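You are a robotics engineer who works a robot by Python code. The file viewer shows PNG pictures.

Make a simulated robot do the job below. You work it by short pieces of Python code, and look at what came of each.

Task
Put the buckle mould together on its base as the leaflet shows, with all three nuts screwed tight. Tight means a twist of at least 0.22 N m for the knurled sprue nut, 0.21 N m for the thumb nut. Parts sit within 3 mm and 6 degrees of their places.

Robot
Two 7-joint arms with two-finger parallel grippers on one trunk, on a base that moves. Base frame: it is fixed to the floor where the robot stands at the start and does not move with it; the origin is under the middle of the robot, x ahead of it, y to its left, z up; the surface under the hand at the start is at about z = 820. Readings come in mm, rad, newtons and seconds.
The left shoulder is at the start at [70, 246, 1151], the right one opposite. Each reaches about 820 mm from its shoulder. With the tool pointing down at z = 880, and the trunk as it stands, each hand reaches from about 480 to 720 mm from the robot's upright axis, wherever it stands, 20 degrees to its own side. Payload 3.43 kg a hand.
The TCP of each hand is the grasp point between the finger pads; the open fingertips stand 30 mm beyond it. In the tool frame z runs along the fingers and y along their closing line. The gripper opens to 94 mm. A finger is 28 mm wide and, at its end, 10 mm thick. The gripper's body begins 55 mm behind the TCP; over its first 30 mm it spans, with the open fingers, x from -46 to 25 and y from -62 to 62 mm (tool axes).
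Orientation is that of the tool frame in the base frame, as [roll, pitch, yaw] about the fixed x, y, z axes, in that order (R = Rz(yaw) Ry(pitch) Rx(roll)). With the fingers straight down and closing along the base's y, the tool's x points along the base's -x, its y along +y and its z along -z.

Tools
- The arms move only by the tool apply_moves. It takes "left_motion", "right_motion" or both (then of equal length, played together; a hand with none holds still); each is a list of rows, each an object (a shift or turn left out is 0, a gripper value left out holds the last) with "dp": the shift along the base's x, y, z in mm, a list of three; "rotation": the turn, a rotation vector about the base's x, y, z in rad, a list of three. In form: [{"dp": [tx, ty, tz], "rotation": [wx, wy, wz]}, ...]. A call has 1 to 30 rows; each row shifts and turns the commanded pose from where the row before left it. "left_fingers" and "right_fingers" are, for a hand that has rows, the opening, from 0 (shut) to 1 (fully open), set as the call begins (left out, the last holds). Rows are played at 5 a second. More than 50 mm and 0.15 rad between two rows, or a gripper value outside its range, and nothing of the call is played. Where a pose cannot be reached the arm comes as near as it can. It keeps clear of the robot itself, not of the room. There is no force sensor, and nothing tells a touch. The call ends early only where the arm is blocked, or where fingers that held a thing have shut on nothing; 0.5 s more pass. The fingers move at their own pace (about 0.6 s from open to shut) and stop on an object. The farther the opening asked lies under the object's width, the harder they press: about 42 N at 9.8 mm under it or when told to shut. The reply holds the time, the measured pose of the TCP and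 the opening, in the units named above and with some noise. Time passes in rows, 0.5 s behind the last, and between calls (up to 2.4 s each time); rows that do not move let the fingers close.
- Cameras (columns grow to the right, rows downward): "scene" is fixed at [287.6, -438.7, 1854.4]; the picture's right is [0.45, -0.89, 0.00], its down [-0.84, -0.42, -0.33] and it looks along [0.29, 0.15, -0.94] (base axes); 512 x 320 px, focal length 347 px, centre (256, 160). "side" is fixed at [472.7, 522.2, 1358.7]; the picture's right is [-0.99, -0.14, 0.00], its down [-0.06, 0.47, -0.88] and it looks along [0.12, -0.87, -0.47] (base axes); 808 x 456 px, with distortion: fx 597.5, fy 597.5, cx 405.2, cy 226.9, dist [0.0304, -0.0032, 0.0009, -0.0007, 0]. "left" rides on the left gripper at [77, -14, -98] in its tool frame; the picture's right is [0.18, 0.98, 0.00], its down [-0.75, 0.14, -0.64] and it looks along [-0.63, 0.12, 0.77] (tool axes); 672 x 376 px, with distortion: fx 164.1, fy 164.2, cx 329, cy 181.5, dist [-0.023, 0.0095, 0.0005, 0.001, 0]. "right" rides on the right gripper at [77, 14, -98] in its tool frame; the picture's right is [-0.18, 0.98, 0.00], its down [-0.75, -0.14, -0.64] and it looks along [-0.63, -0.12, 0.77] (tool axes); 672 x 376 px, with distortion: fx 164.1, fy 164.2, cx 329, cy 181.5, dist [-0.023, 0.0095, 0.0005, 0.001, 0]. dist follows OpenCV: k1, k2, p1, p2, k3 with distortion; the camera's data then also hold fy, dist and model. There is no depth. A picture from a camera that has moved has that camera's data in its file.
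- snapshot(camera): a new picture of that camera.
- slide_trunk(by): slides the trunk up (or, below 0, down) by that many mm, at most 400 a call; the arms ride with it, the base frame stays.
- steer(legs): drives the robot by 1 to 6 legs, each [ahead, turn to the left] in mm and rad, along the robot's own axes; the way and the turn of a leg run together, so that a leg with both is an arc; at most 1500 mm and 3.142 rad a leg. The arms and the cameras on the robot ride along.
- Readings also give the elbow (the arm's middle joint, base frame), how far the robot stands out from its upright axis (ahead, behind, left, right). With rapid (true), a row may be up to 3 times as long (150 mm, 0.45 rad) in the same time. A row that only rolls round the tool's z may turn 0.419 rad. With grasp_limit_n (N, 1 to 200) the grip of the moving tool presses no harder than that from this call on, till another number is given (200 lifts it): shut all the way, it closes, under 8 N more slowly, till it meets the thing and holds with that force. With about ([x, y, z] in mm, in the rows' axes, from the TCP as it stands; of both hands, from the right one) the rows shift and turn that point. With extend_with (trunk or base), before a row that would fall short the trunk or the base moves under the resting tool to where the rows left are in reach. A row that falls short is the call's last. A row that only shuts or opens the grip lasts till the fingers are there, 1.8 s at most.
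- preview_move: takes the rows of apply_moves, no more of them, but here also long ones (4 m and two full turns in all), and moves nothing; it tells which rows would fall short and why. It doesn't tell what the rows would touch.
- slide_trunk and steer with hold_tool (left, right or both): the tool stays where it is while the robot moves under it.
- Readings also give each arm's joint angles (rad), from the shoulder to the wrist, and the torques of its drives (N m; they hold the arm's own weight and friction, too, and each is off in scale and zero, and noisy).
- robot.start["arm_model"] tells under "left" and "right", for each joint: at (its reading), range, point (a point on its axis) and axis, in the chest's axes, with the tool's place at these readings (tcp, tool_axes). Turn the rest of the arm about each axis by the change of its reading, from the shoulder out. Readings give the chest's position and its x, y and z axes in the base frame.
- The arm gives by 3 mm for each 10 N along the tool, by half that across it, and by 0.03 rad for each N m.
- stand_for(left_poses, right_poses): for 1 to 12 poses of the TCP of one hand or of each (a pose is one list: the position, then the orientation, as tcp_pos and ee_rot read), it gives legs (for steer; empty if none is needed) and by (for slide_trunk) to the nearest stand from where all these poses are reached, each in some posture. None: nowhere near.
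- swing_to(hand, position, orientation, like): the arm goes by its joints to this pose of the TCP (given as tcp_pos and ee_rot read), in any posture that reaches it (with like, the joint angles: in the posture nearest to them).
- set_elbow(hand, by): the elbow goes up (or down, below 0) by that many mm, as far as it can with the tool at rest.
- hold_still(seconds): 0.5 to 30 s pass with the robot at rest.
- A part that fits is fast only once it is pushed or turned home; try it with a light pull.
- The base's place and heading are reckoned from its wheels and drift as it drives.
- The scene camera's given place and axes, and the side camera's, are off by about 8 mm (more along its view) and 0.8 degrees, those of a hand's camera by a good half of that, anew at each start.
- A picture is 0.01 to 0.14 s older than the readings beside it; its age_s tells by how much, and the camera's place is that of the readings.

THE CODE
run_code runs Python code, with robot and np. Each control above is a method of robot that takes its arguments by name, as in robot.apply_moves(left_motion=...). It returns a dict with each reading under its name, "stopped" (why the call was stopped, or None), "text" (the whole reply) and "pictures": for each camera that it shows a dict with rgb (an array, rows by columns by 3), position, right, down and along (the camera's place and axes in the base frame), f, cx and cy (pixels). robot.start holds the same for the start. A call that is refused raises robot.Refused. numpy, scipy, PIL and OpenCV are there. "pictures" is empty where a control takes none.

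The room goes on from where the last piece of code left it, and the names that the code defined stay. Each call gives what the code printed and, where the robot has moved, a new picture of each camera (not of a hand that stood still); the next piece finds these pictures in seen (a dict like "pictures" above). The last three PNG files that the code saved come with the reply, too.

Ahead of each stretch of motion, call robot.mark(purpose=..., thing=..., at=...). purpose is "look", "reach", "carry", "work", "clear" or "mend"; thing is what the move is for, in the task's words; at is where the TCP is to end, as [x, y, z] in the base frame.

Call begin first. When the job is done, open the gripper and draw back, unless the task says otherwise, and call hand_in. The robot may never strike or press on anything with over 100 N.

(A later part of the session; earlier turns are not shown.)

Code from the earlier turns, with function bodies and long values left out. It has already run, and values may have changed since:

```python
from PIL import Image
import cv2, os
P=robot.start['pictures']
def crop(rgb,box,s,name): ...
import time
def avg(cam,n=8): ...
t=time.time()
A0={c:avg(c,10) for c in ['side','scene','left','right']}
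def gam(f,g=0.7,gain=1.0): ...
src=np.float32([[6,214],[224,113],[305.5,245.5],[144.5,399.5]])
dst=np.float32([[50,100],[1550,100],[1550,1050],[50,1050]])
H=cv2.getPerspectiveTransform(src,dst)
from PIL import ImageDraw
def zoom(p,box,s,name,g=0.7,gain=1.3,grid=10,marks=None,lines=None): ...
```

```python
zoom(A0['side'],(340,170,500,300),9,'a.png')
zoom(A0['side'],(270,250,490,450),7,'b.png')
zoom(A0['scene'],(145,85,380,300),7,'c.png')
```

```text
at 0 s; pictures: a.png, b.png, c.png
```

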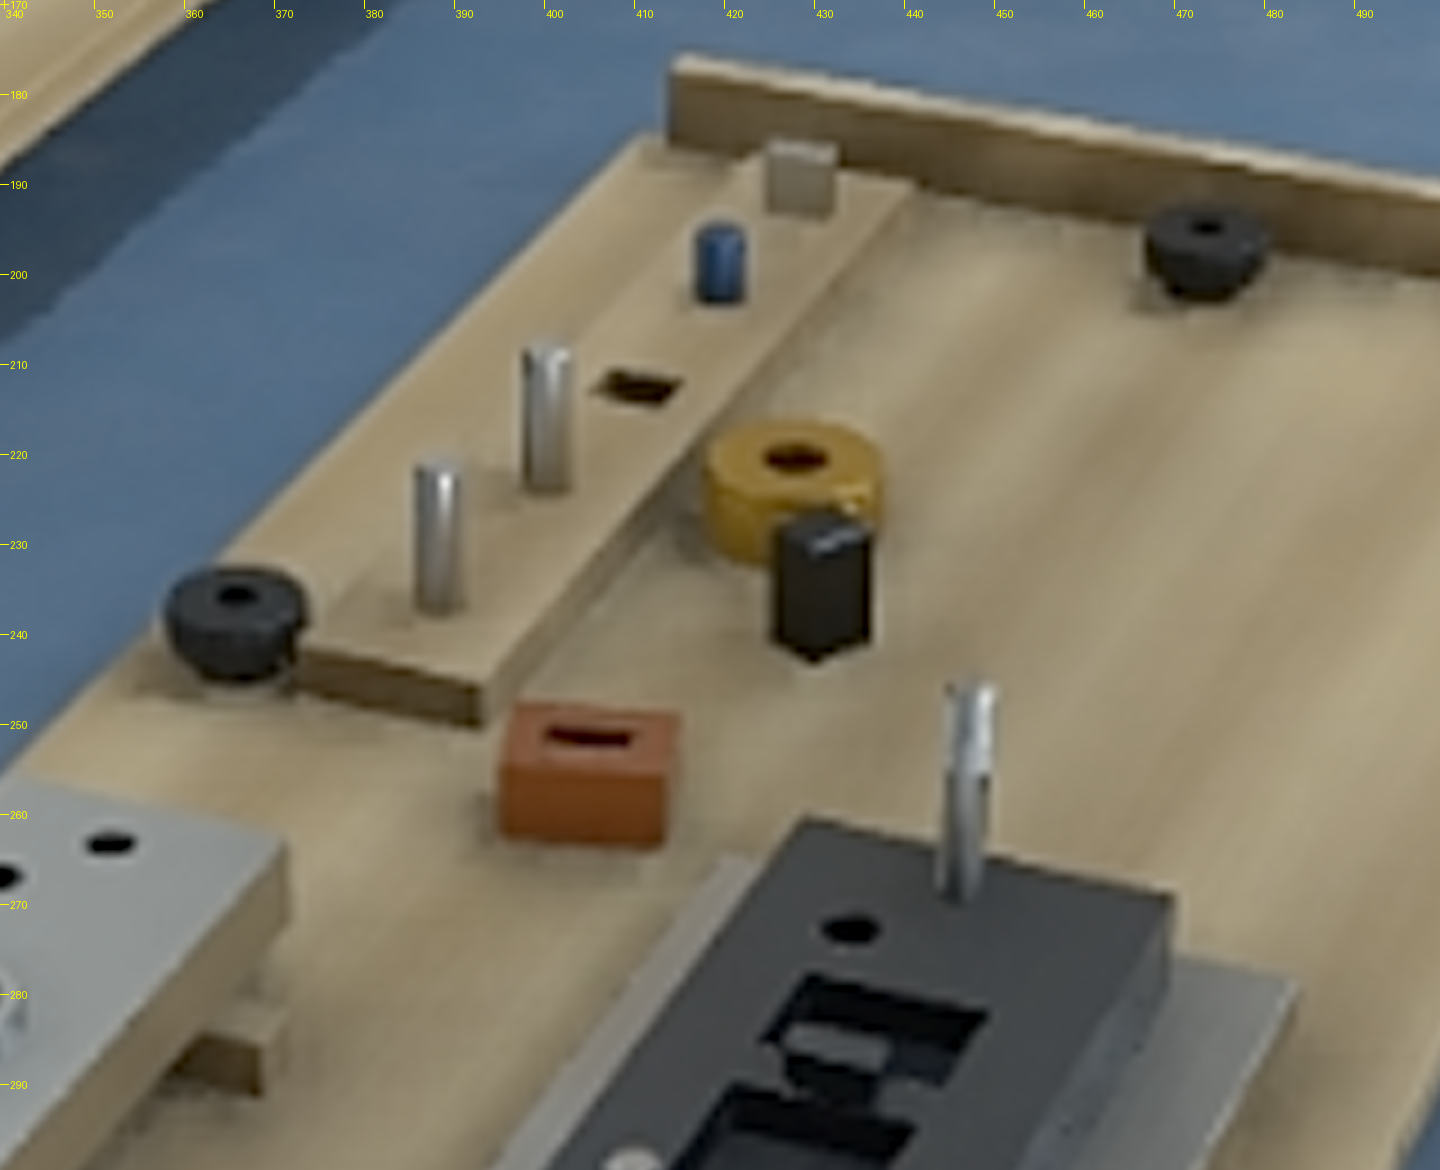

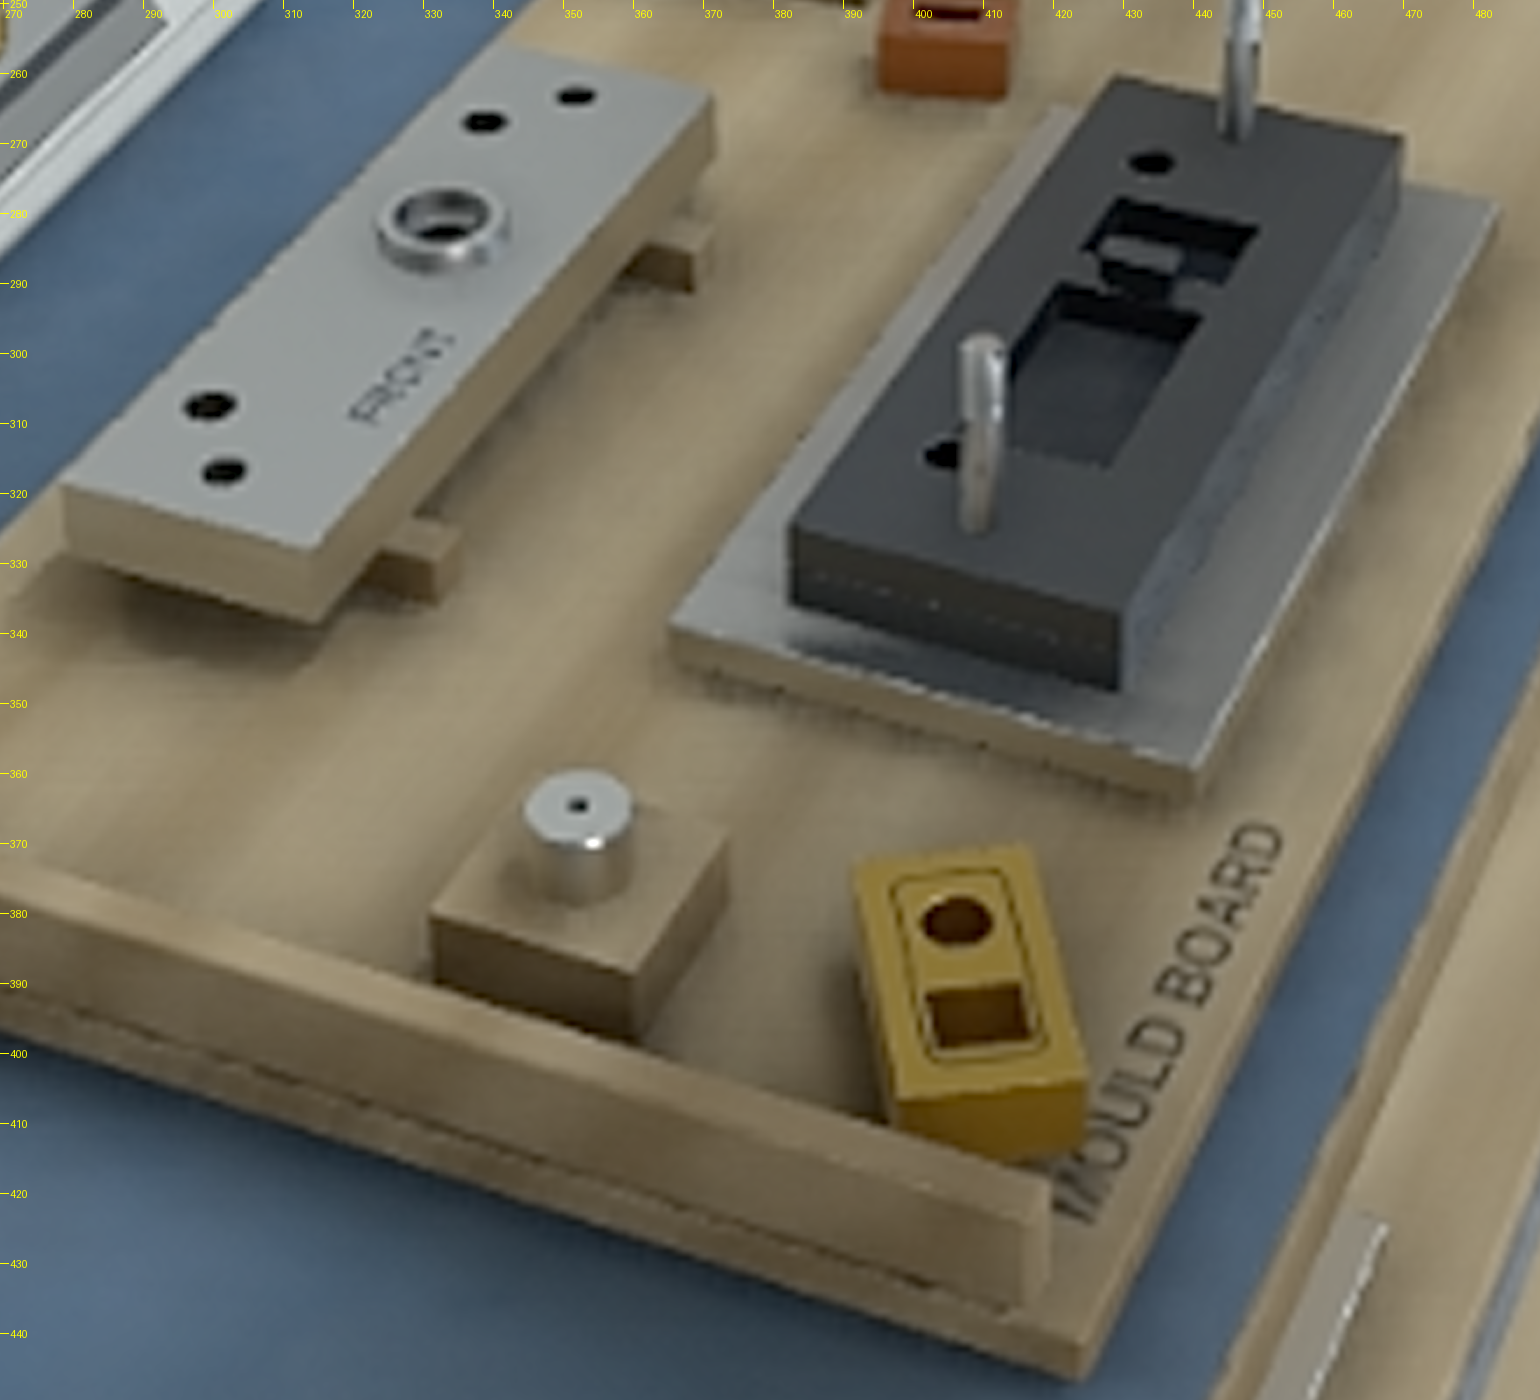

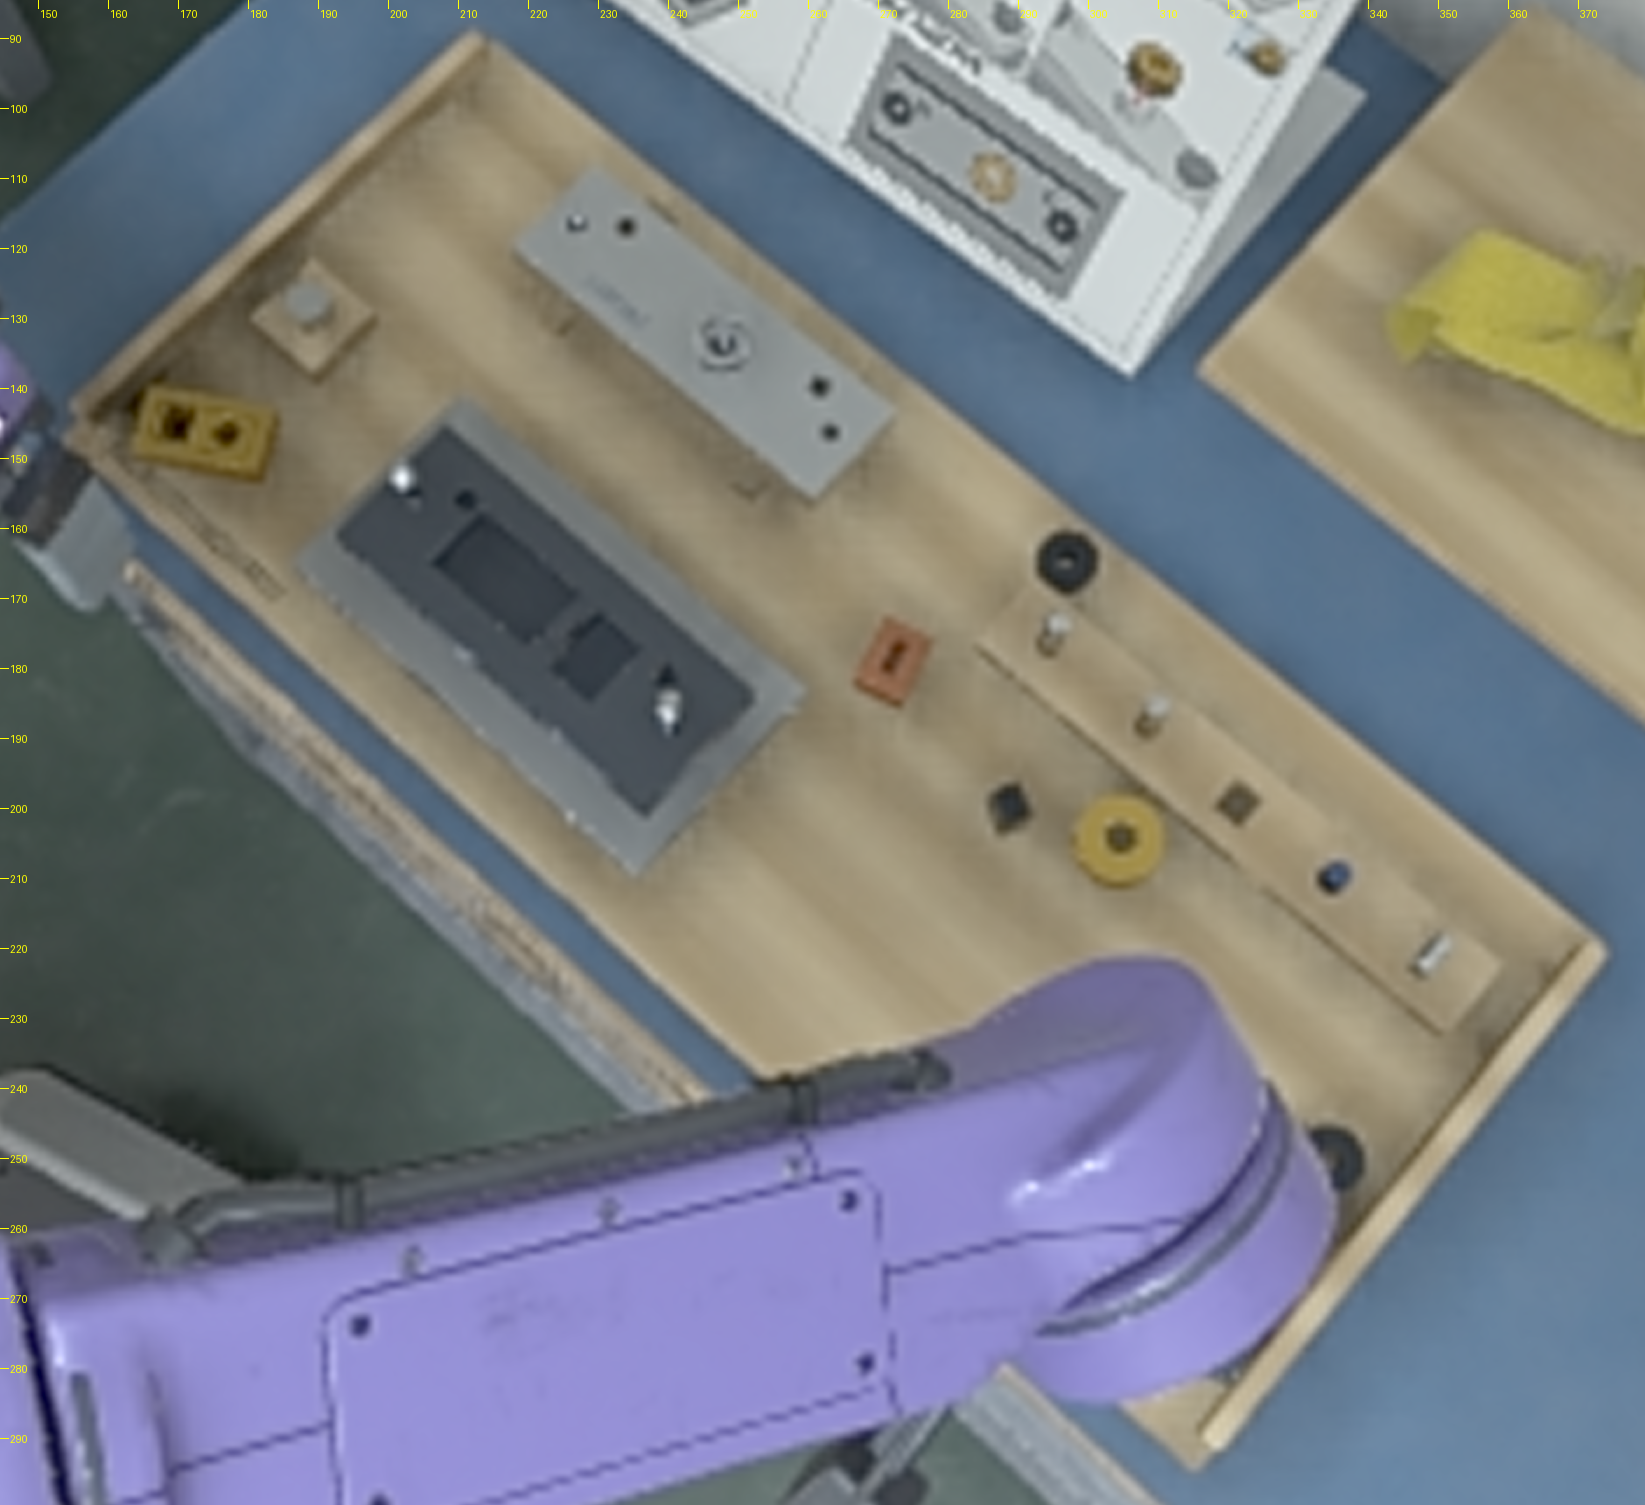

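```python
from scipy.spatial.transform import Rotation as Rot
from scipy.optimize import least_squares
np.set_printoptions(precision=2,suppress=True,linewidth=160)
def Z(x0,y0,s): return lambda X,Y:((X+0.5)/s-0.5+x0,(Y+0.5)/s-0.5+y0)
ZA,ZB,ZC,ZRA,ZRB,ZL=Z(340,170,9),Z(270,250,7),Z(145,85,7),Z(270,80,9),Z(400,90,9),Z(170,70,7)
OBS=[]  # (view, point, u, v, sigma)
VIEWS={c+'0':dict(A0[c],cam=c) for c in A0}
def ob(n,**k):
    m={'A':('side0',ZA),'B':('side0',ZB),'C':('scene0',ZC),'RA':('right0',ZRA),'RB':('right0',ZRB),'L':('left0',ZL)}
    s=k.pop('s',0.3)
    for a,b in k.items(): OBS.append((m[a][0],n,*m[a][1](*b),s))
ob('yel_round',B=(957,921),C=(226,432),RB=(1116,381),L=(1122,575))
ob('yel_sq',B=(979,1015),C=(178,425),RB=(1229,345),L=(1190,570))
ob('bush',B=(578,805),C=(308,303),RB=(1008,622),L=(1078,750))
ob('pl_sL',B=(224,471),C=(576,222),L=(829,886))
ob('pl_dL',B=(210,405),C=(626,227),L=(779,893))
ob('pl_dR',B=(485,122),C=(820,386))
ob('pl_sR',B=(576,96),C=(830,432))
ob('pl_FL',B=(313,549),C=(513,245),L=(886,850),RB=(657,823),s=.5)
ob('pl_BL',B=(62,484),C=(596,163),L=(848,937),s=.5)
ob('pl_FR',B=(712,93),C=(814,501),s=.5)
ob('pl_BR',B=(505,43),C=(897,412),s=.5)
ob('pl_boss',B=(441,215),C=(722,343),s=.5)
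ob('b_FL',B=(1122,613),C=(335,537),RB=(895,374),L=(918,480),s=.5)
ob('b_BL',B=(787,524),C=(447,425),RB=(722,604),L=(850,660),s=.5)
ob('b_FR',B=(1404,136),C=(648,818),s=.5)
ob('b_BR',B=(1117,74),C=(757,697),L=(283,455),s=.5)
ob('f_FL',B=(1195,768),C=(296,567),RB=(935,272),L=(982,435),s=.5)
ob('f_BL',B=(668,625),C=(461,397),L=(877,686),s=.5)
ob('f_FR',B=(1501,204),C=(637,878),RB=(160,210),L=(278,130),s=.5)
ob('f_BR',B=(1058,104),C=(806,690),s=.5)
ob('b_dR',B=(1152,162),C=(667,677),L=(398,440))
ob('b_dL',B=(948,455),C=(466,499),RB=(657,533),L=(773,583))
ob('red',A=(590,737),C=(894,657),L=(200,538))
ob('nut1',A=(236,594),C=(1067,561),RA=(929,970),L=(131,694))
ob('nut2',A=(1207,228),RA=(194,600))
ob('snut',A=(795,458),C=(1121,837),RA=(687,764))
ob('rack_sq',A=(638,388),C=(1238,803),RA=(583,867))
ob('blue',A=(721,230),C=(1337,872),RA=(430,885),s=.5)
ob('blade',A=(802,147),C=(1434,952),RA=(272,873),s=.5)
ob('dow1',A=(438,466),C=(1059,624),RA=(917,946),s=.5)
ob('dow2',A=(547,349),C=(1157,706),RA=(742,933),s=.5)
ob('black',A=(824,528),C=(1012,803),RA=(848,722),s=.5)
ob('studL',B=(982,345),C=(402,474),RB=(868,565),L=(815,632),s=.6)
ob('studR',A=(973,686),C=(668,703),L=(262,428),s=.6)
ob('rack_FL',A=(485,684),C=(976,645),RA=(980,836),L=(160,570),s=.5)
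ob('rack_FR',A=(913,184),C=(1443,1035),RA=(197,800),s=.5)
ob('board_FL',B=(1082,1347),RB=(1450,182),L=(1345,500),s=.6)
ob('hold_FL',B=(636,974),C=(250,316),RB=(1086,541),L=(1148,708),s=.5)
ob('hold_FR',B=(729,831),C=(314,378),RB=(950,538),L=(1052,668),s=.5)
def camR(p):
    R=np.array([p['right'],p['down'],p['along']],float).T
    U,_,Vt=np.linalg.svd(R); return U@Vt
CAL={c:np.zeros(6) for c in ['side','scene','left','right']}
def pose(p,cal=None):
    c=(cal or CAL)[p['cam']]
    R=camR(p); return np.array(p['position'])+R@c[:3], R@Rot.from_rotvec(c[3:]).as_matrix()
def KD(p):
    return np.array([[p['f'],0,p['cx']],[0,p.get('fy',p['f']),p['cy']],[0,0,1.]]),np.array(p.get('dist',np.zeros(5)),float)
PO=0.0
def projc(p,Xc):
    K,D=KD(p); x=Xc[...,0]/Xc[...,2]; y=Xc[...,1]/Xc[...,2]; r2=x*x+y*y
    k=1+D[0]*r2+D[1]*r2*r2
    xd=x*k+2*D[2]*x*y+D[3]*(r2+2*x*x); yd=y*k+D[2]*(r2+2*y*y)+2*D[3]*x*y
    return np.stack([K[0,0]*xd+K[0,2]+PO,K[1,1]*yd+K[1,2]+PO],-1)
def proj(p,X,cal=None):
    t,R=pose(p,cal); return projc(p,(np.asarray(X,float)-t)@R)
def ray(p,u,v):
    K,D=KD(p); q=cv2.undistortPointsIter(np.array([[[u-PO,v-PO]]],float),K,D,None,None,(3,100,1e-10))[0,0]
    t,R=pose(p); d=R@np.array([q[0],q[1],1]); return t,d/np.linalg.norm(d)
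def onz(p,u,v,z):
    t,d=ray(p,u,v); return t+d*(z-t[2])/d[2]
def tri(rs):
    A=sum(np.eye(3)-np.outer(d,d) for t,d in rs); b=sum((np.eye(3)-np.outer(d,d))@t for t,d in rs); return np.linalg.solve(A,b)
def BA0():
    names=sorted({o[1] for o in OBS}); cams=list(CAL)
    X0=np.array([tri([ray(VIEWS[o[0]],o[2],o[3]) for o in OBS if o[1]==n]) for n in names])
    sig={'side':[5,5,8,.009,.009,.009],'scene':[5,5,8,.009,.009,.009],'left':[3,3,4,.005,.005,.005],'right':[3,3,4,.005,.005,.005]}
    def res(x):
        cal={c:x[6*i:6*i+6] for i,c in enumerate(cams)}; X=x[24:].reshape(-1,3); r=[]
        for vn,v in VIEWS.items():
            oo=[o for o in OBS if o[0]==vn]
            if not oo: continue
            uv=proj(v,X[[names.index(o[1]) for o in oo]],cal)
            r.append(((uv-np.array([o[2:4] for o in oo]))/np.array([o[4] for o in oo])[:,None]).ravel())
        for c in cams: r.append(cal[c]/sig[c])
        return np.concatenate(r)
    s=least_squares(res,np.r_[np.concatenate([CAL[c] for c in cams]),X0.ravel()],x_scale='jac')
    for i,c in enumerate(cams): CAL[c]=s.x[6*i:6*i+6]
    print('cost',s.cost,len(s.fun),len(s.x))
    return dict(zip(names,s.x[24:].reshape(-1,3)))
for PO in [0,-0.5]:
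    PT=BA0()
    for c in CAL: print(c,CAL[c][:3],np.degrees(CAL[c][3:]))
for n in PT: print(n,PT[n])
```

```text
cost 46.98421369830069 270 141
side [ 5.78 -3.16  0.88] [ 0.33  0.43 -0.06]
scene [ 0.16 -4.43 -8.82] [ 0.26  0.05 -0.26]
left [ 0.55 -1.59 -0.65] [ 0.32 -0.02  0.2 ]
right [0.67 0.63 5.34] [-0.35 -0.08  0.16]
cost 46.37473731306391 270 141
side [ 5.43 -3.6  -0.06] [ 0.39  0.37 -0.05]
scene [-0.48 -4.56 -8.38] [ 0.4  -0.04 -0.28]
left [ 0.3  -1.61 -0.46] [ 0.34 -0.06  0.18]
right [0.57 0.47 5.25] [-0.31 -0.06  0.16]
b_BL [ 580.99 -125.35  865.32]
b_BR [ 534.13 -303.96  863.96]
b_FL [ 513.48 -108.18  863.76]
b_FR [ 467.16 -288.11  862.58]
b_dL [ 553.31 -151.61  865.45]
b_dR [ 522.85 -266.6   864.62]
black [ 541.04 -420.8   859.67]
blade [ 563.04 -603.32  860.53]
blue [ 576.26 -554.75  861.15]
board_FL [506.2   37.12 831.55]
bush [604.29 -40.39 865.63]
dow1 [ 616.5  -405.69  876.4 ]
dow2 [ 602.02 -458.82  876.7 ]
f_BL [ 603.65 -117.93  844.37]
f_BR [ 549.2  -319.91  845.02]
f_FL [498.73 -90.68 843.66]
f_FR [ 444.85 -292.5   844.17]
hold_FL [589.85 -15.82 851.27]
hold_FR [580.27 -54.82 850.16]
nut1 [ 655.06 -396.61  849.54]
nut2 [ 470.34 -599.86  848.13]
pl_BL [ 725.2  -121.65  863.5 ]
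pl_BR [ 677.12 -300.38  862.94]
pl_FL [ 671.24 -108.72  862.78]
pl_FR [ 625.08 -286.2   861.94]
pl_boss [ 671.33 -216.88  869.36]
pl_dL [ 703.43 -150.29  864.02]
pl_dR [ 673.28 -264.33  863.67]
pl_sL [ 694.56 -129.22  864.17]
pl_sR [ 655.38 -278.19  863.63]
rack_FL [ 602.94 -376.59  842.97]
rack_FR [ 538.68 -622.39  844.92]
rack_sq [ 589.19 -507.1   845.27]
red [ 578.79 -348.25  851.27]
snut [ 551.59 -468.52  850.59]
studL [ 543.55 -131.43  905.88]
studR [ 503.9  -279.06  906.73]
yel_round [536.57 -35.88 851.43]
yel_sq [530.09 -13.73 851.49]
at 0 s; pictures: none, as the robot has not moved
```

```python
TH=np.radians(-14.9)
def Rz(a): return np.array([[np.cos(a),-np.sin(a),0],[np.sin(a),np.cos(a),0],[0,0,1.]])
def ortho(p,c,z,half,s,th=None,g=0.7,gain=1.3,step=10,lines=None):
    th=TH if th is None else th
    ha,hl=(half,half) if np.isscalar(half) else half
    a=ha-(np.arange(int(2*ha*s))+.5)/s; l=hl-(np.arange(int(2*hl*s))+.5)/s
    L,Aa=np.meshgrid(l,a)
    X=np.stack([Aa,L,0*L],-1)@Rz(th).T+np.array([c[0],c[1],z])
    uv=proj(p,X).astype(np.float32)
    f=p['f32'] if 'f32' in p else p['rgb'].astype(np.float32)
    im=Image.fromarray(gam(cv2.remap(f,uv[...,0],uv[...,1],cv2.INTER_CUBIC),g,gain)); d=ImageDraw.Draw(im)
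    for k in range(-int(hl//step)*step,int(hl)+1,step):
        x=(hl-k)*s; d.line([(x,0),(x,8)],fill=(255,255,0)); d.text((x+2,8),str(k),fill=(255,255,0))
        for j in range(-int(ha//step)*step,int(ha)+1,step):
            y=(ha-j)*s; d.line([(x-2,y),(x+2,y)],fill=(0,255,255)); d.line([(x,y-2),(x,y+2)],fill=(0,255,255))
    for k in range(-int(ha//step)*step,int(ha)+1,step):
        y=(ha-k)*s; d.line([(0,y),(8,y)],fill=(255,255,0)); d.text((10,y-5),str(k),fill=(255,255,0))
    if lines is not None:
        for Lw in lines:
            q=(np.asarray(Lw)-np.array([c[0],c[1],z]))@Rz(th); d.line([((hl-b)*s,(ha-a_)*s) for a_,b,_ in q],fill=(255,0,0))
    return im
def sheet(ims,name,cols=2):
    w=max(i.width for i in ims);h=max(i.height for i in ims); rows=-(-len(ims)//cols)
    S=Image.new('RGB',(w*cols,h*rows))
    for k,i in enumerate(ims): S.paste(i,((k%cols)*w,(k//cols)*h))
    S.save(name)
MC=np.mean([PT[k] for k in ['b_BL','b_BR','b_FL','b_FR']],0); print(MC)
sheet([ortho(VIEWS[v],MC,864.5,(40,100),7,g=0.55) for v in ['side0','scene0','right0']],'a.png',1)
YC=(PT['yel_round']+PT['yel_sq'])/2
sheet([ortho(VIEWS[v],YC,851.5,35,8,th=np.radians(16.3)) for v in ['side0','scene0','right0']]+[ortho(VIEWS[v],PT['red'],851.3,35,8) for v in ['side0','scene0','left0']],'b.png',3)
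for n in PT: print(n,(PT[n]-MC*[1,1,0])@Rz(TH))
lf=cv2.warpPerspective(A0['side']['f32'],np.diag([2,2,1])@H,(3200,2200),flags=cv2.INTER_CUBIC)
Image.fromarray(gam(lf[180:860,800:2400],0.9,1.7)).save('c.png')
```

```text
[ 523.94 -206.4   863.91]
b_BL [ 34.29  93.   865.32]
b_BR [ 34.94 -91.66 863.96]
b_FL [-35.37  92.23 863.76]
b_FR [-33.86 -93.57 862.58]
b_dL [ 14.3   60.5  865.45]
b_dR [ 14.43 -58.46 864.62]
black [  71.65 -202.8   859.67]
blade [ 139.85 -373.52  860.53]
blue [ 140.14 -323.18  861.15]
board_FL [-79.76 230.77 831.55]
bush [ 34.97 181.09 865.63]
dow1 [ 140.7  -168.79  876.4 ]
dow2 [ 140.36 -223.86  876.7 ]
f_BL [ 54.28 106.   844.37]
f_BR [  53.6  -103.2   845.02]
f_FL [-54.11 105.35 843.66]
f_FR [ -54.29 -103.54  844.17]
hold_FL [ 14.69 201.12 851.27]
hold_FR [ 15.46 160.97 850.16]
nut1 [ 175.62 -150.1   849.54]
nut2 [  49.37 -394.01  848.13]
pl_BL [172.71 133.65 863.5 ]
pl_BR [172.19 -51.43 862.94]
pl_FL [117.23 132.28 862.78]
pl_FR [118.26 -51.11 861.94]
pl_boss [145.13  27.77 869.36]
pl_dL [159.03 100.38 864.02]
pl_dR [159.22 -17.58 863.67]
pl_sL [145.04 118.46 864.17]
pl_sR [145.48 -35.58 863.63]
rack_FL [ 120.11 -144.15  842.97]
rack_FR [ 121.21 -398.21  844.92]
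rack_sq [ 140.37 -273.81  845.27]
red [  89.49 -122.97  851.27]
snut [  94.12 -246.2   850.59]
studL [ -0.33  77.5  905.88]
studR [ -0.68 -75.37 906.73]
yel_round [-31.64 168.04 851.43]
yel_sq [-43.59 187.77 851.49]
at 0 s; pictures: a.png, b.png, c.png
```

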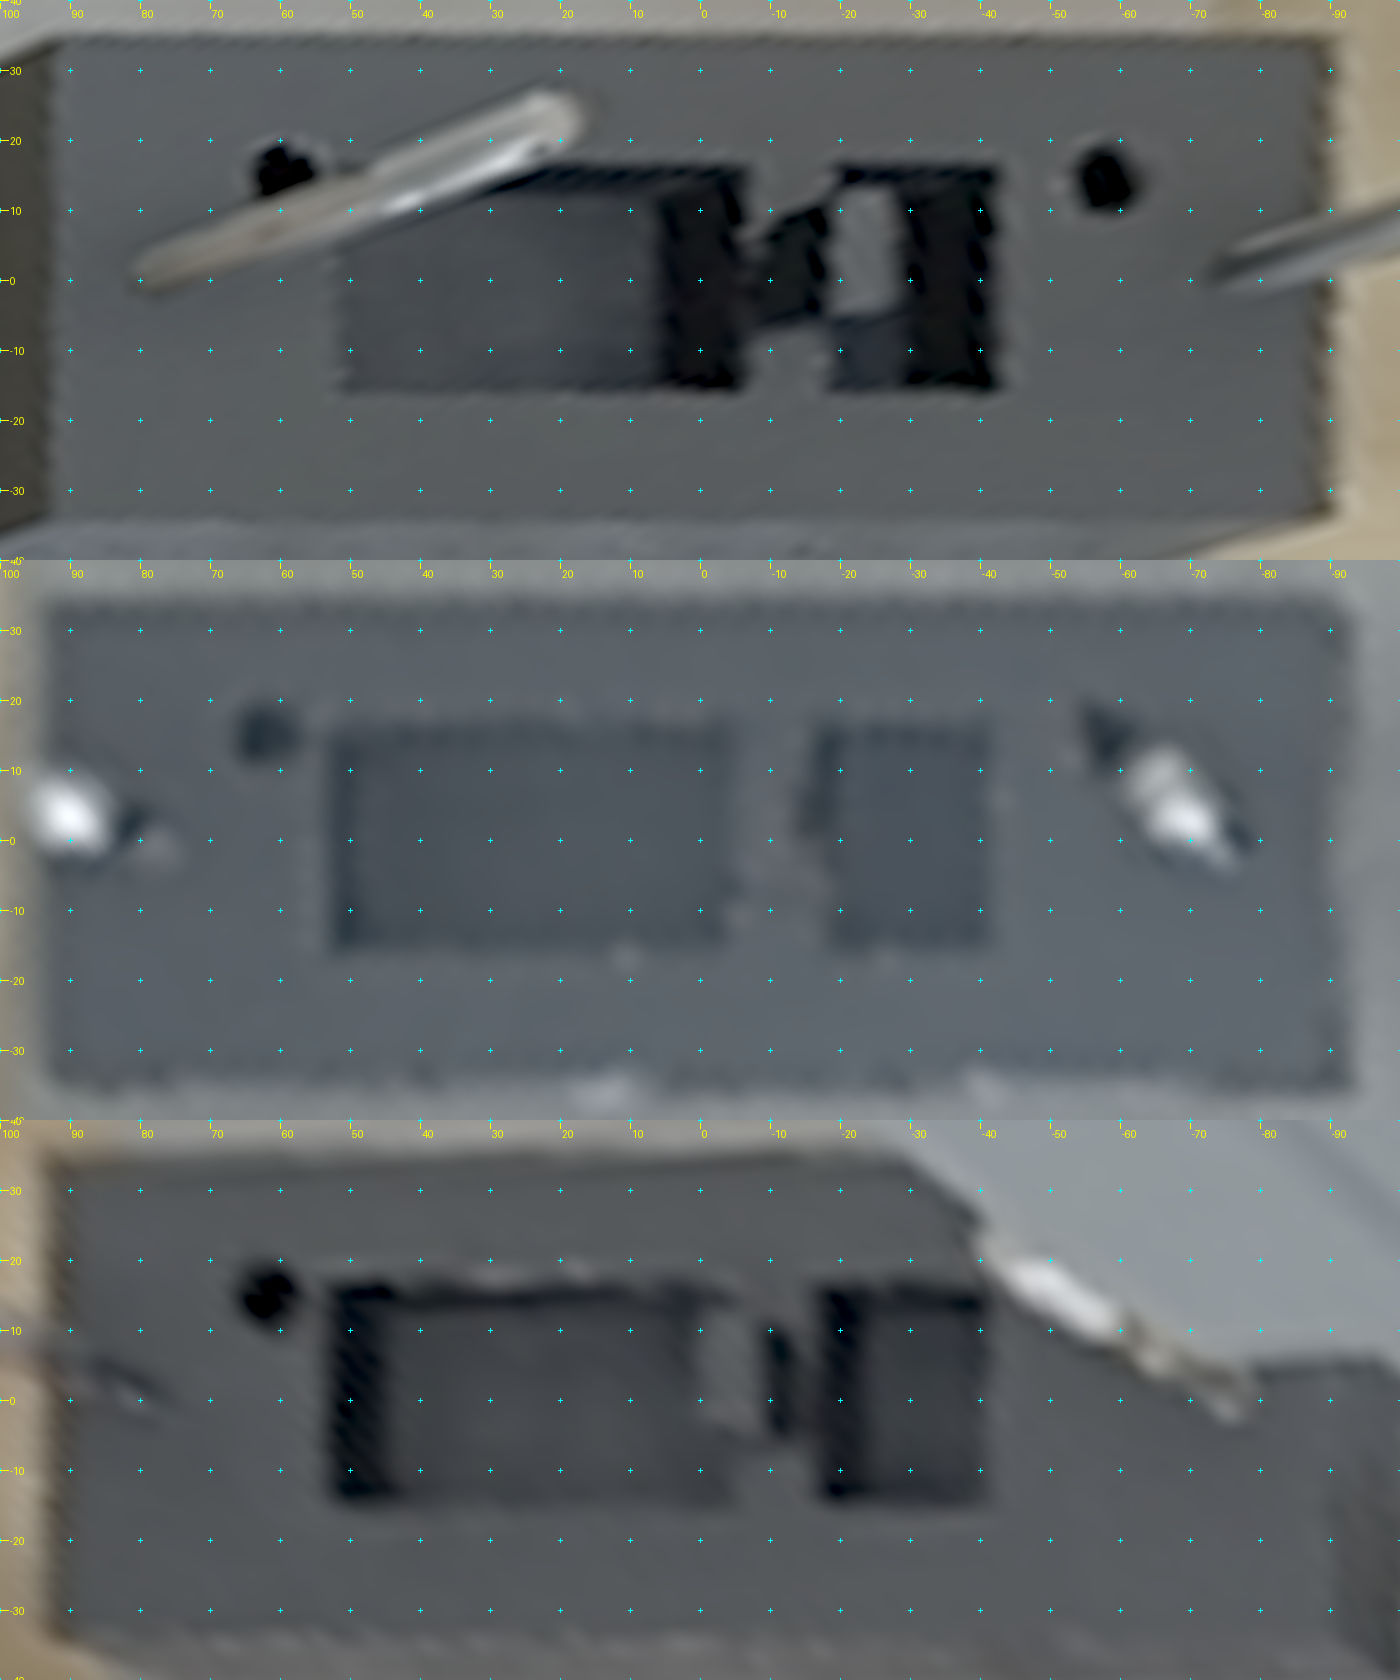

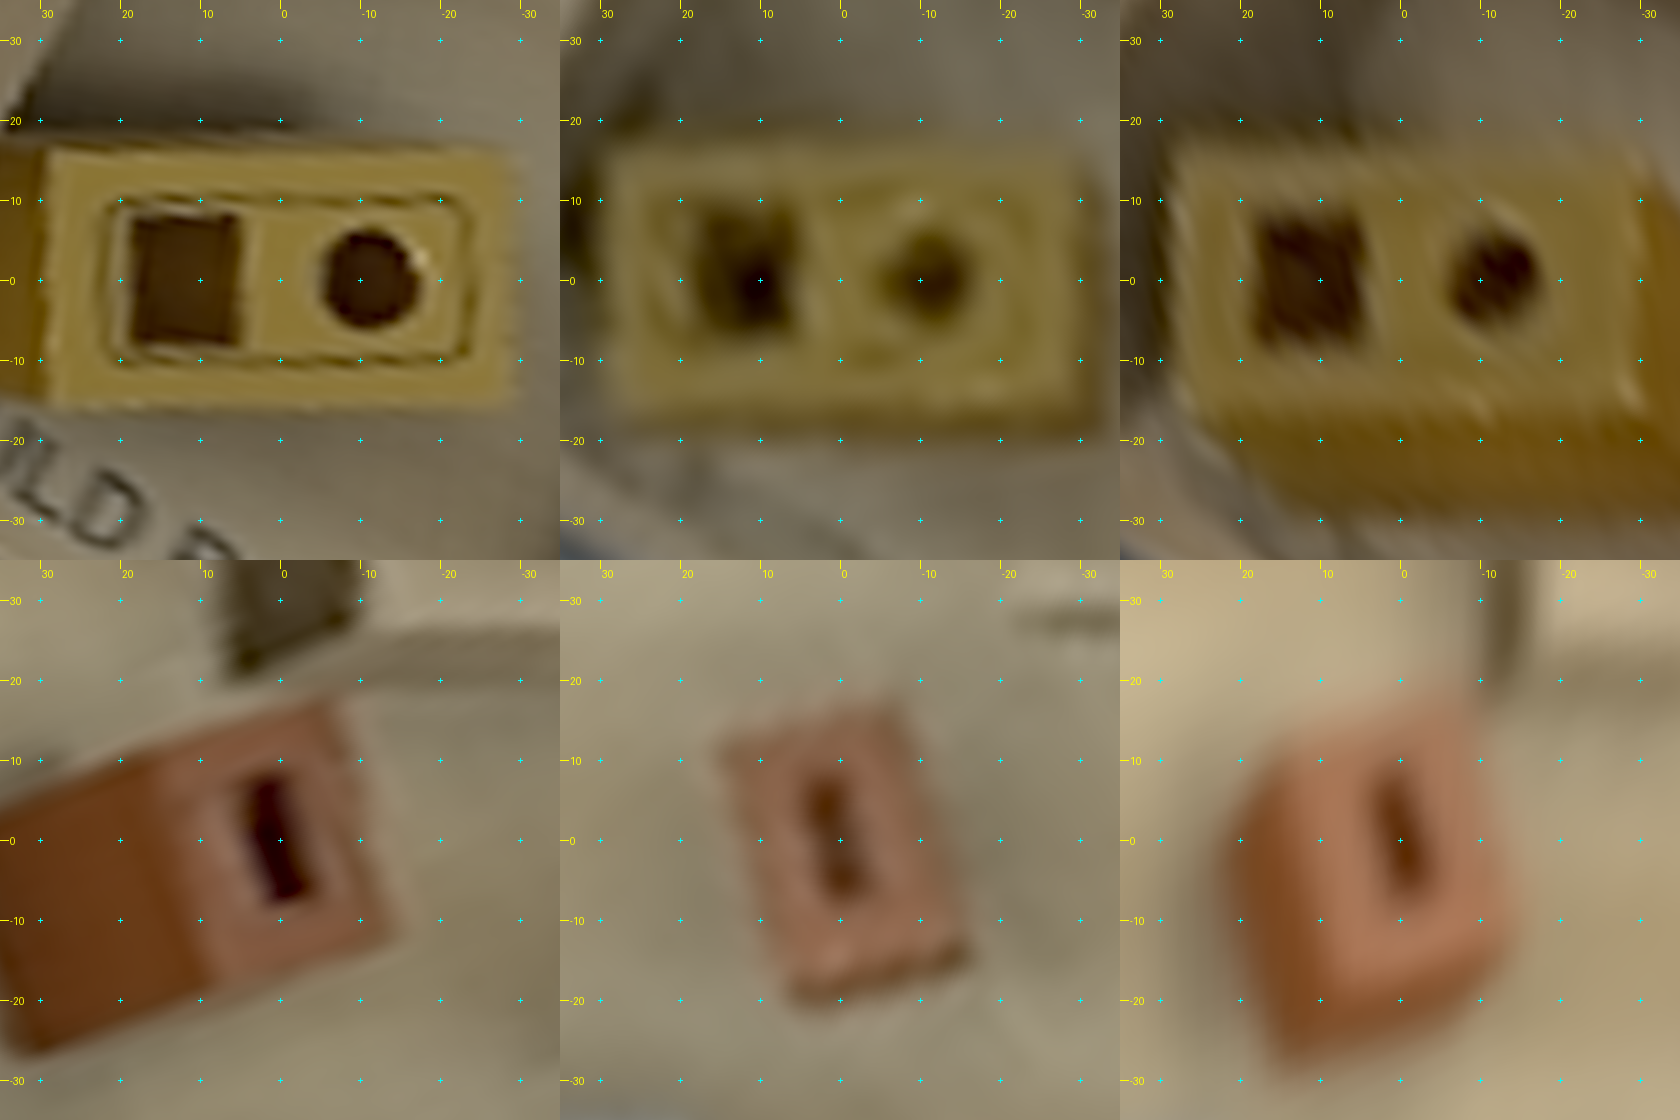

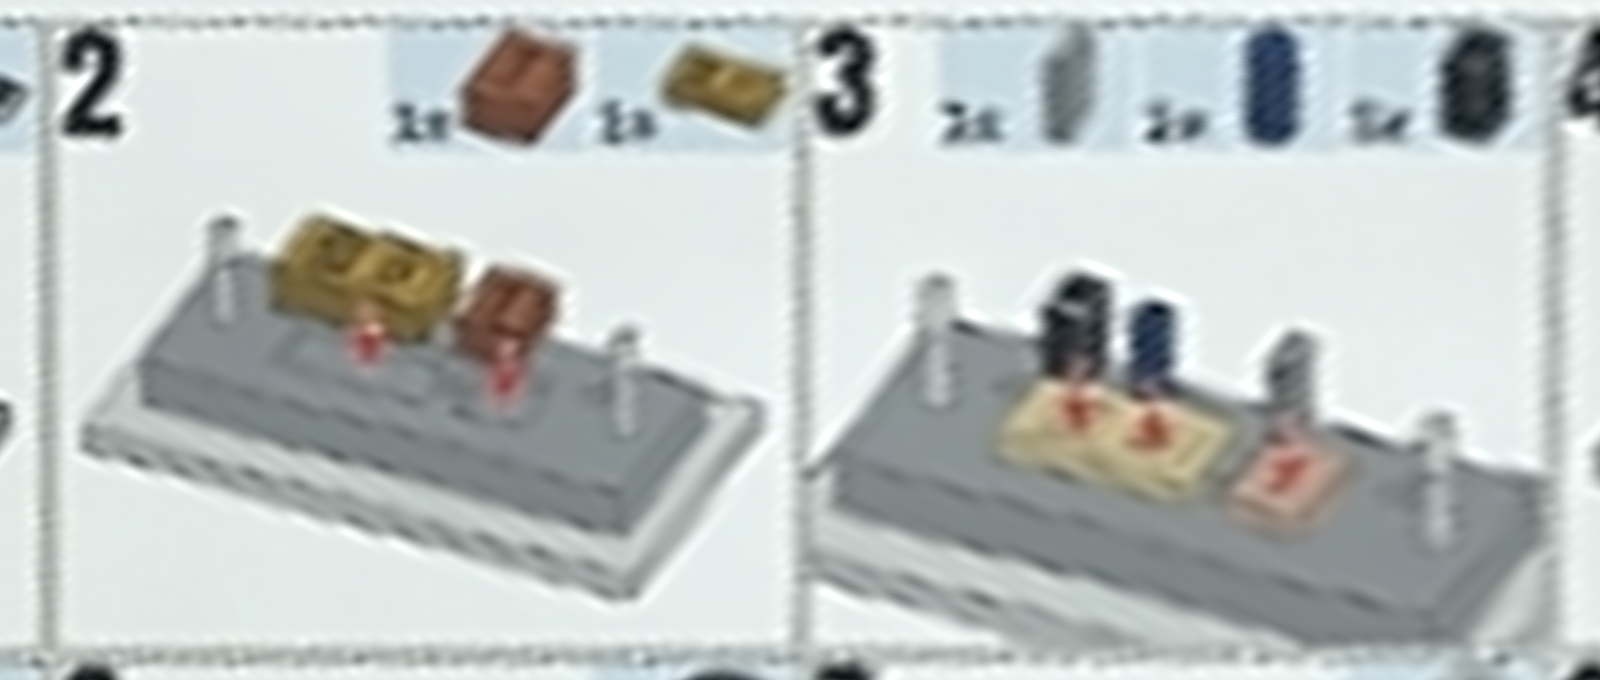

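```python
print(A0['right']['r'].keys())
for i in range(5):
    r=robot.snapshot(camera='right'); p=r['pictures']['right']; print(p['position'],np.round(p['along']*1000,1),r.get('time_s'),r.get('right_tcp_pos'))
print([m for m in dir(robot) if not m.startswith('_')])
r=robot.preview_move(right_motion=[{'dp':[216,134,-200],'rotation':[0,0,1.57]}]); print(r['text']); print(r.keys())
r=robot.preview_move(right_motion=[{'dp':[216,134,-200],'rotation':[0,0,-1.57]}]); print(r['text'])
r=robot.preview_move(left_motion=[{'dp':[113,37,-200],'rotation':[0,0,-1.57+.28]}]); print(r['text'])
r=robot.preview_move(left_motion=[{'dp':[113,37,-200],'rotation':[0,0,1.57+.28]}]); print(r['text'])
zoom(A0['side'],(470,0,680,250),6,'a.png')
zoom(A0['right'],(150,100,530,310),4,'b.png')
```

```text
dict_keys(['stopped', 'text', 'taken', 'pictures'])
[ 284.7 -467.8 1230.3] [ 631.6 -118.3 -766.2] None None
[ 284.7 -467.8 1230.3] [ 631.6 -118.3 -766.2] None None
[ 284.7 -467.8 1230.3] [ 631.6 -118.3 -766.2] None None
[ 284.7 -467.8 1230.3] [ 631.6 -118.3 -766.2] None None
[ 284.7 -467.8 1230.3] [ 631.6 -118.3 -766.2] None None
['Refused', 'start']
every row is in reach
dict_keys(['stopped', 'text', 'every row is in reach', 'pictures'])
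every row is in reach
left hand would fall short: row 1 (row 1: joint 7 at its end (1 is at the shoulder); short by 120.0 mm and 0.663 rad; another posture of the arm reaches the last pose; with extend_with the robot looks for a place from which the rows are in reach)
every row is in reach
at 0 s; pictures: scene, side, a.png, b.png
```

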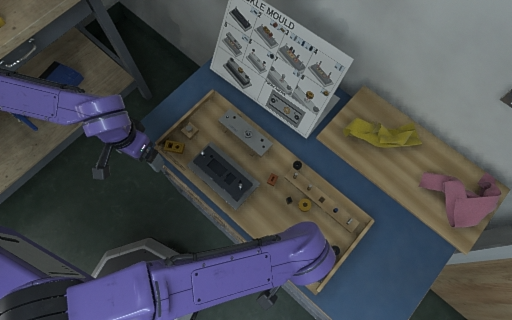

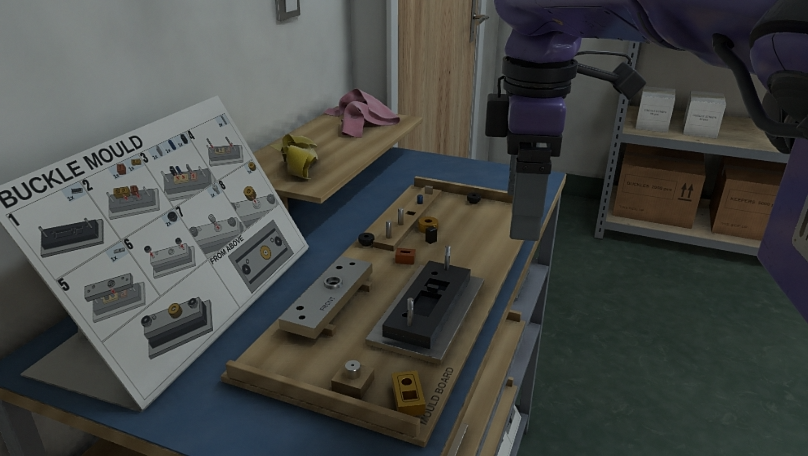

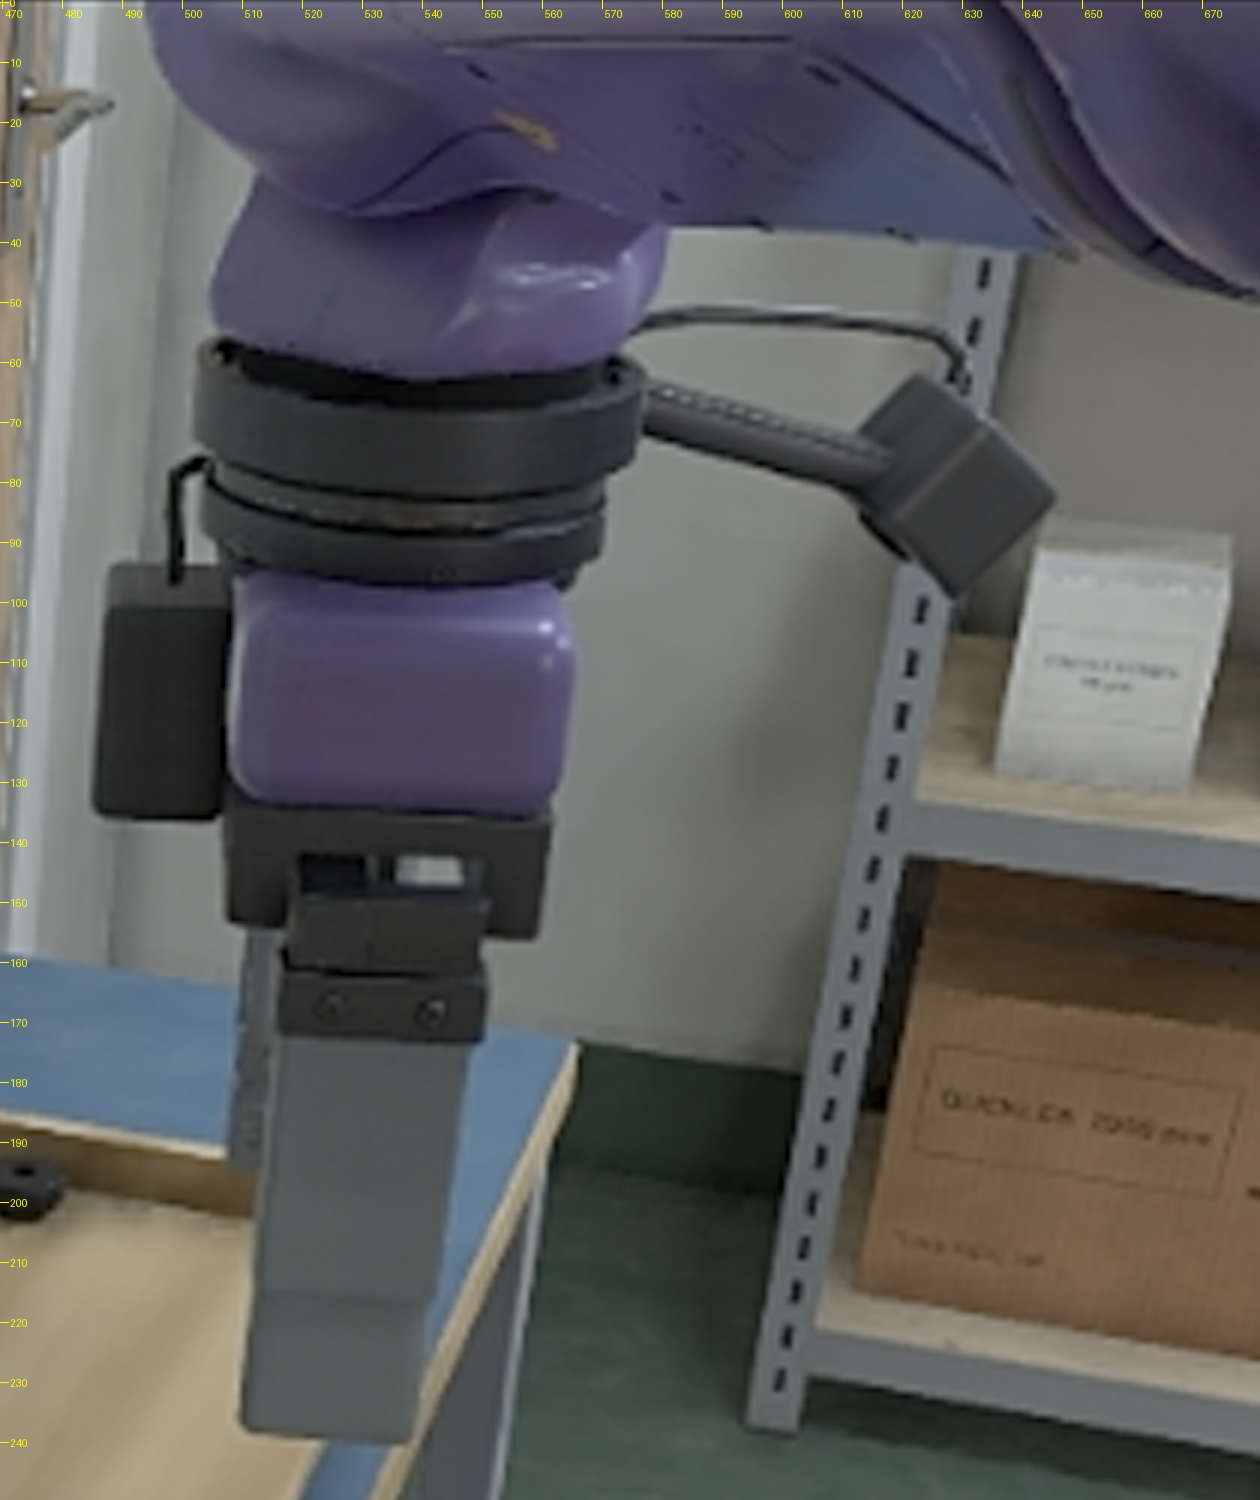

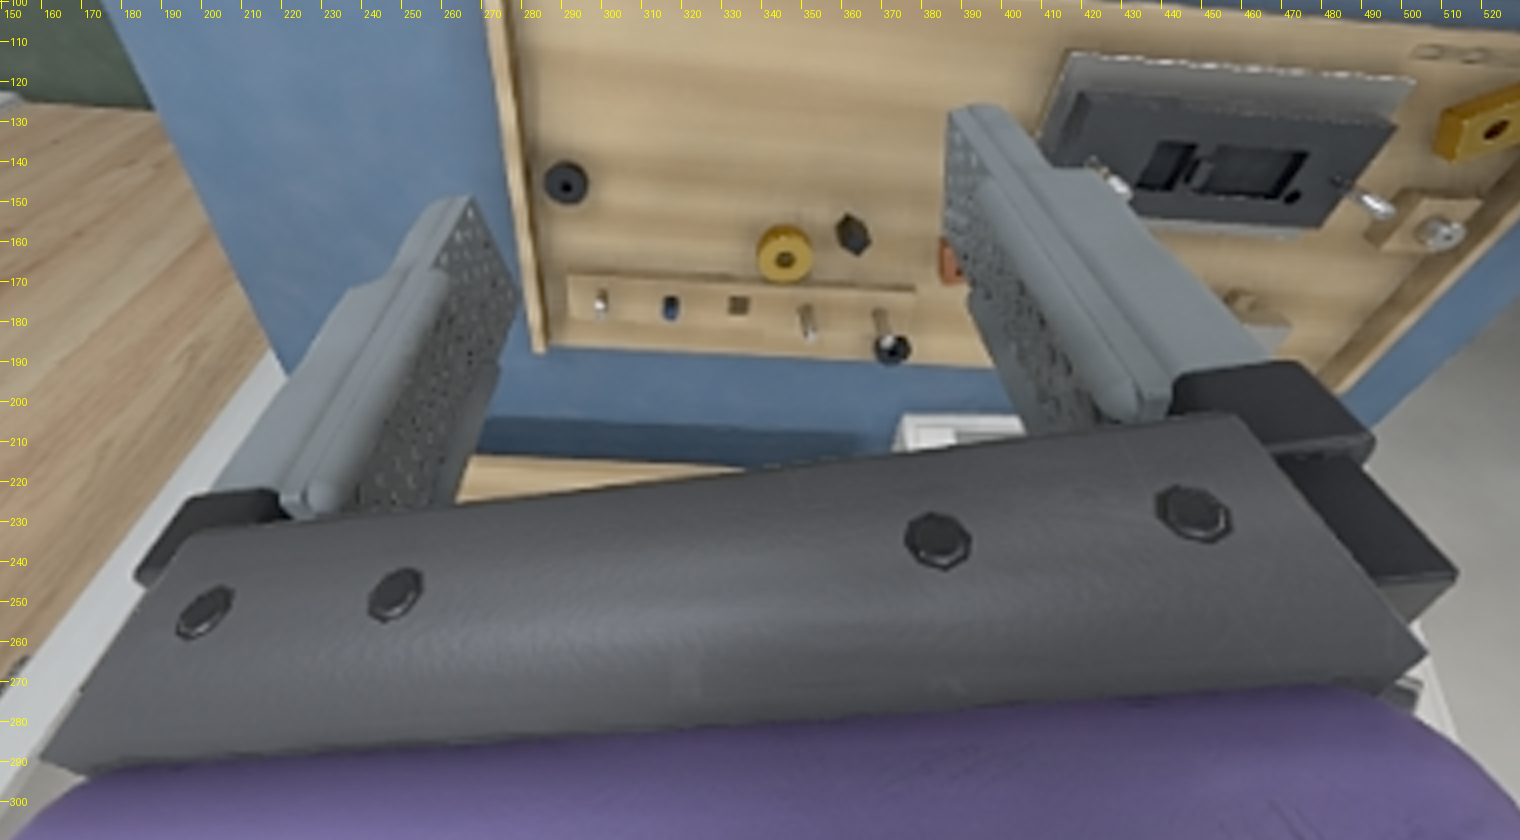

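```python
# psi: turn of the hand about z from the start orientation (closing along y, camera toward the robot)
R0=np.diag([-1.,1,-1])
def Rt(psi): return Rz(psi)@R0
def rpy(R): return Rot.from_matrix(R).as_euler('xyz')
def ps(p,psi): return list(map(float,p))+list(map(float,rpy(Rt(np.radians(psi)))))
G={'red':([578.8,-348.3,873],90),'black':([541,-421,882],30),'blue':([576,-555,882],0),'blade':([563,-603,882],-15),'blade2':([563,-603,882],75),'plate':([675,-204,878],75),'plate2':([675,-204,950],75),'nut1':([655,-397,869],0),'nut2':([470,-600,869],75),'bush':([604,-40,885],75),'yel':([533,-25,873],106),'sL':([543,-131,930],75),'sR':([504,-279,930],75)}
for k,(p,a) in G.items():
    r=robot.preview_move(right_motion=[{'dp':list(np.array(p)-robot.start['right_tcp_pos']),'rotation':[0,0,np.radians(a)]}]); print(k,r['text'])
print(robot.stand_for(right_poses=[ps(*G[k]) for k in G if k!='plate2'])['text'])
print(onz(VIEWS['scene0'],150,238,300),onz(VIEWS['scene0'],108,250,300),onz(VIEWS['scene0'],150,238,200))
print('leaflet',tri([ray(VIEWS['side0'],142,409),ray(VIEWS['scene0'],209.5,68)]),tri([ray(VIEWS['side0'],308,247),ray(VIEWS['scene0'],306,138)]),tri([ray(VIEWS['side0'],217,95.5),ray(VIEWS['scene0'],353.5,59)]))
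print('shelf',tri([ray(VIEWS['side0'],321,197),ray(VIEWS['scene0'],316,137)]))
zoom(A0['left'],(200,0,480,190),5,'a.png')
```

```text
red every row is in reach
black every row is in reach
blue every row is in reach
blade every row is in reach
blade2 every row is in reach
plate every row is in reach
plate2 every row is in reach
nut1 every row is in reach
nut2 every row is in reach
bush right hand would fall short: row 1 (row 1: the arm would meet the other arm; short by 115.0 mm and 0.262 rad; another posture of the arm reaches the last pose; with extend_with the robot looks for a place from which the rows are in reach)
yel right hand would fall short: row 1 (row 1: the arm would meet the robot's body; short by 161.0 mm and 0.541 rad; another posture of the arm reaches the last pose; with extend_with the robot looks for a place from which the rows are in reach)
sL right hand would fall short: row 1 (row 1: the arm would meet the other arm; short by 6.0 mm and 0.017 rad; another posture of the arm reaches the last pose; with extend_with the robot looks for a place from which the rows are in reach)
sR every row is in reach
legs: [[150.0, 0.0], [0.0, 0.262]]
by: 100.0
[244.42  62.12 300.  ] [117.39 197.65 300.  ] [241.59  94.07 200.  ]
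leaflet [847.9   26.79 827.57] [ 759.04 -383.11  825.73] [ 904.52 -415.73 1086.91]
shelf [ 736.9  -412.84  912.28]
at 0 s; pictures: scene, side, a.png
```

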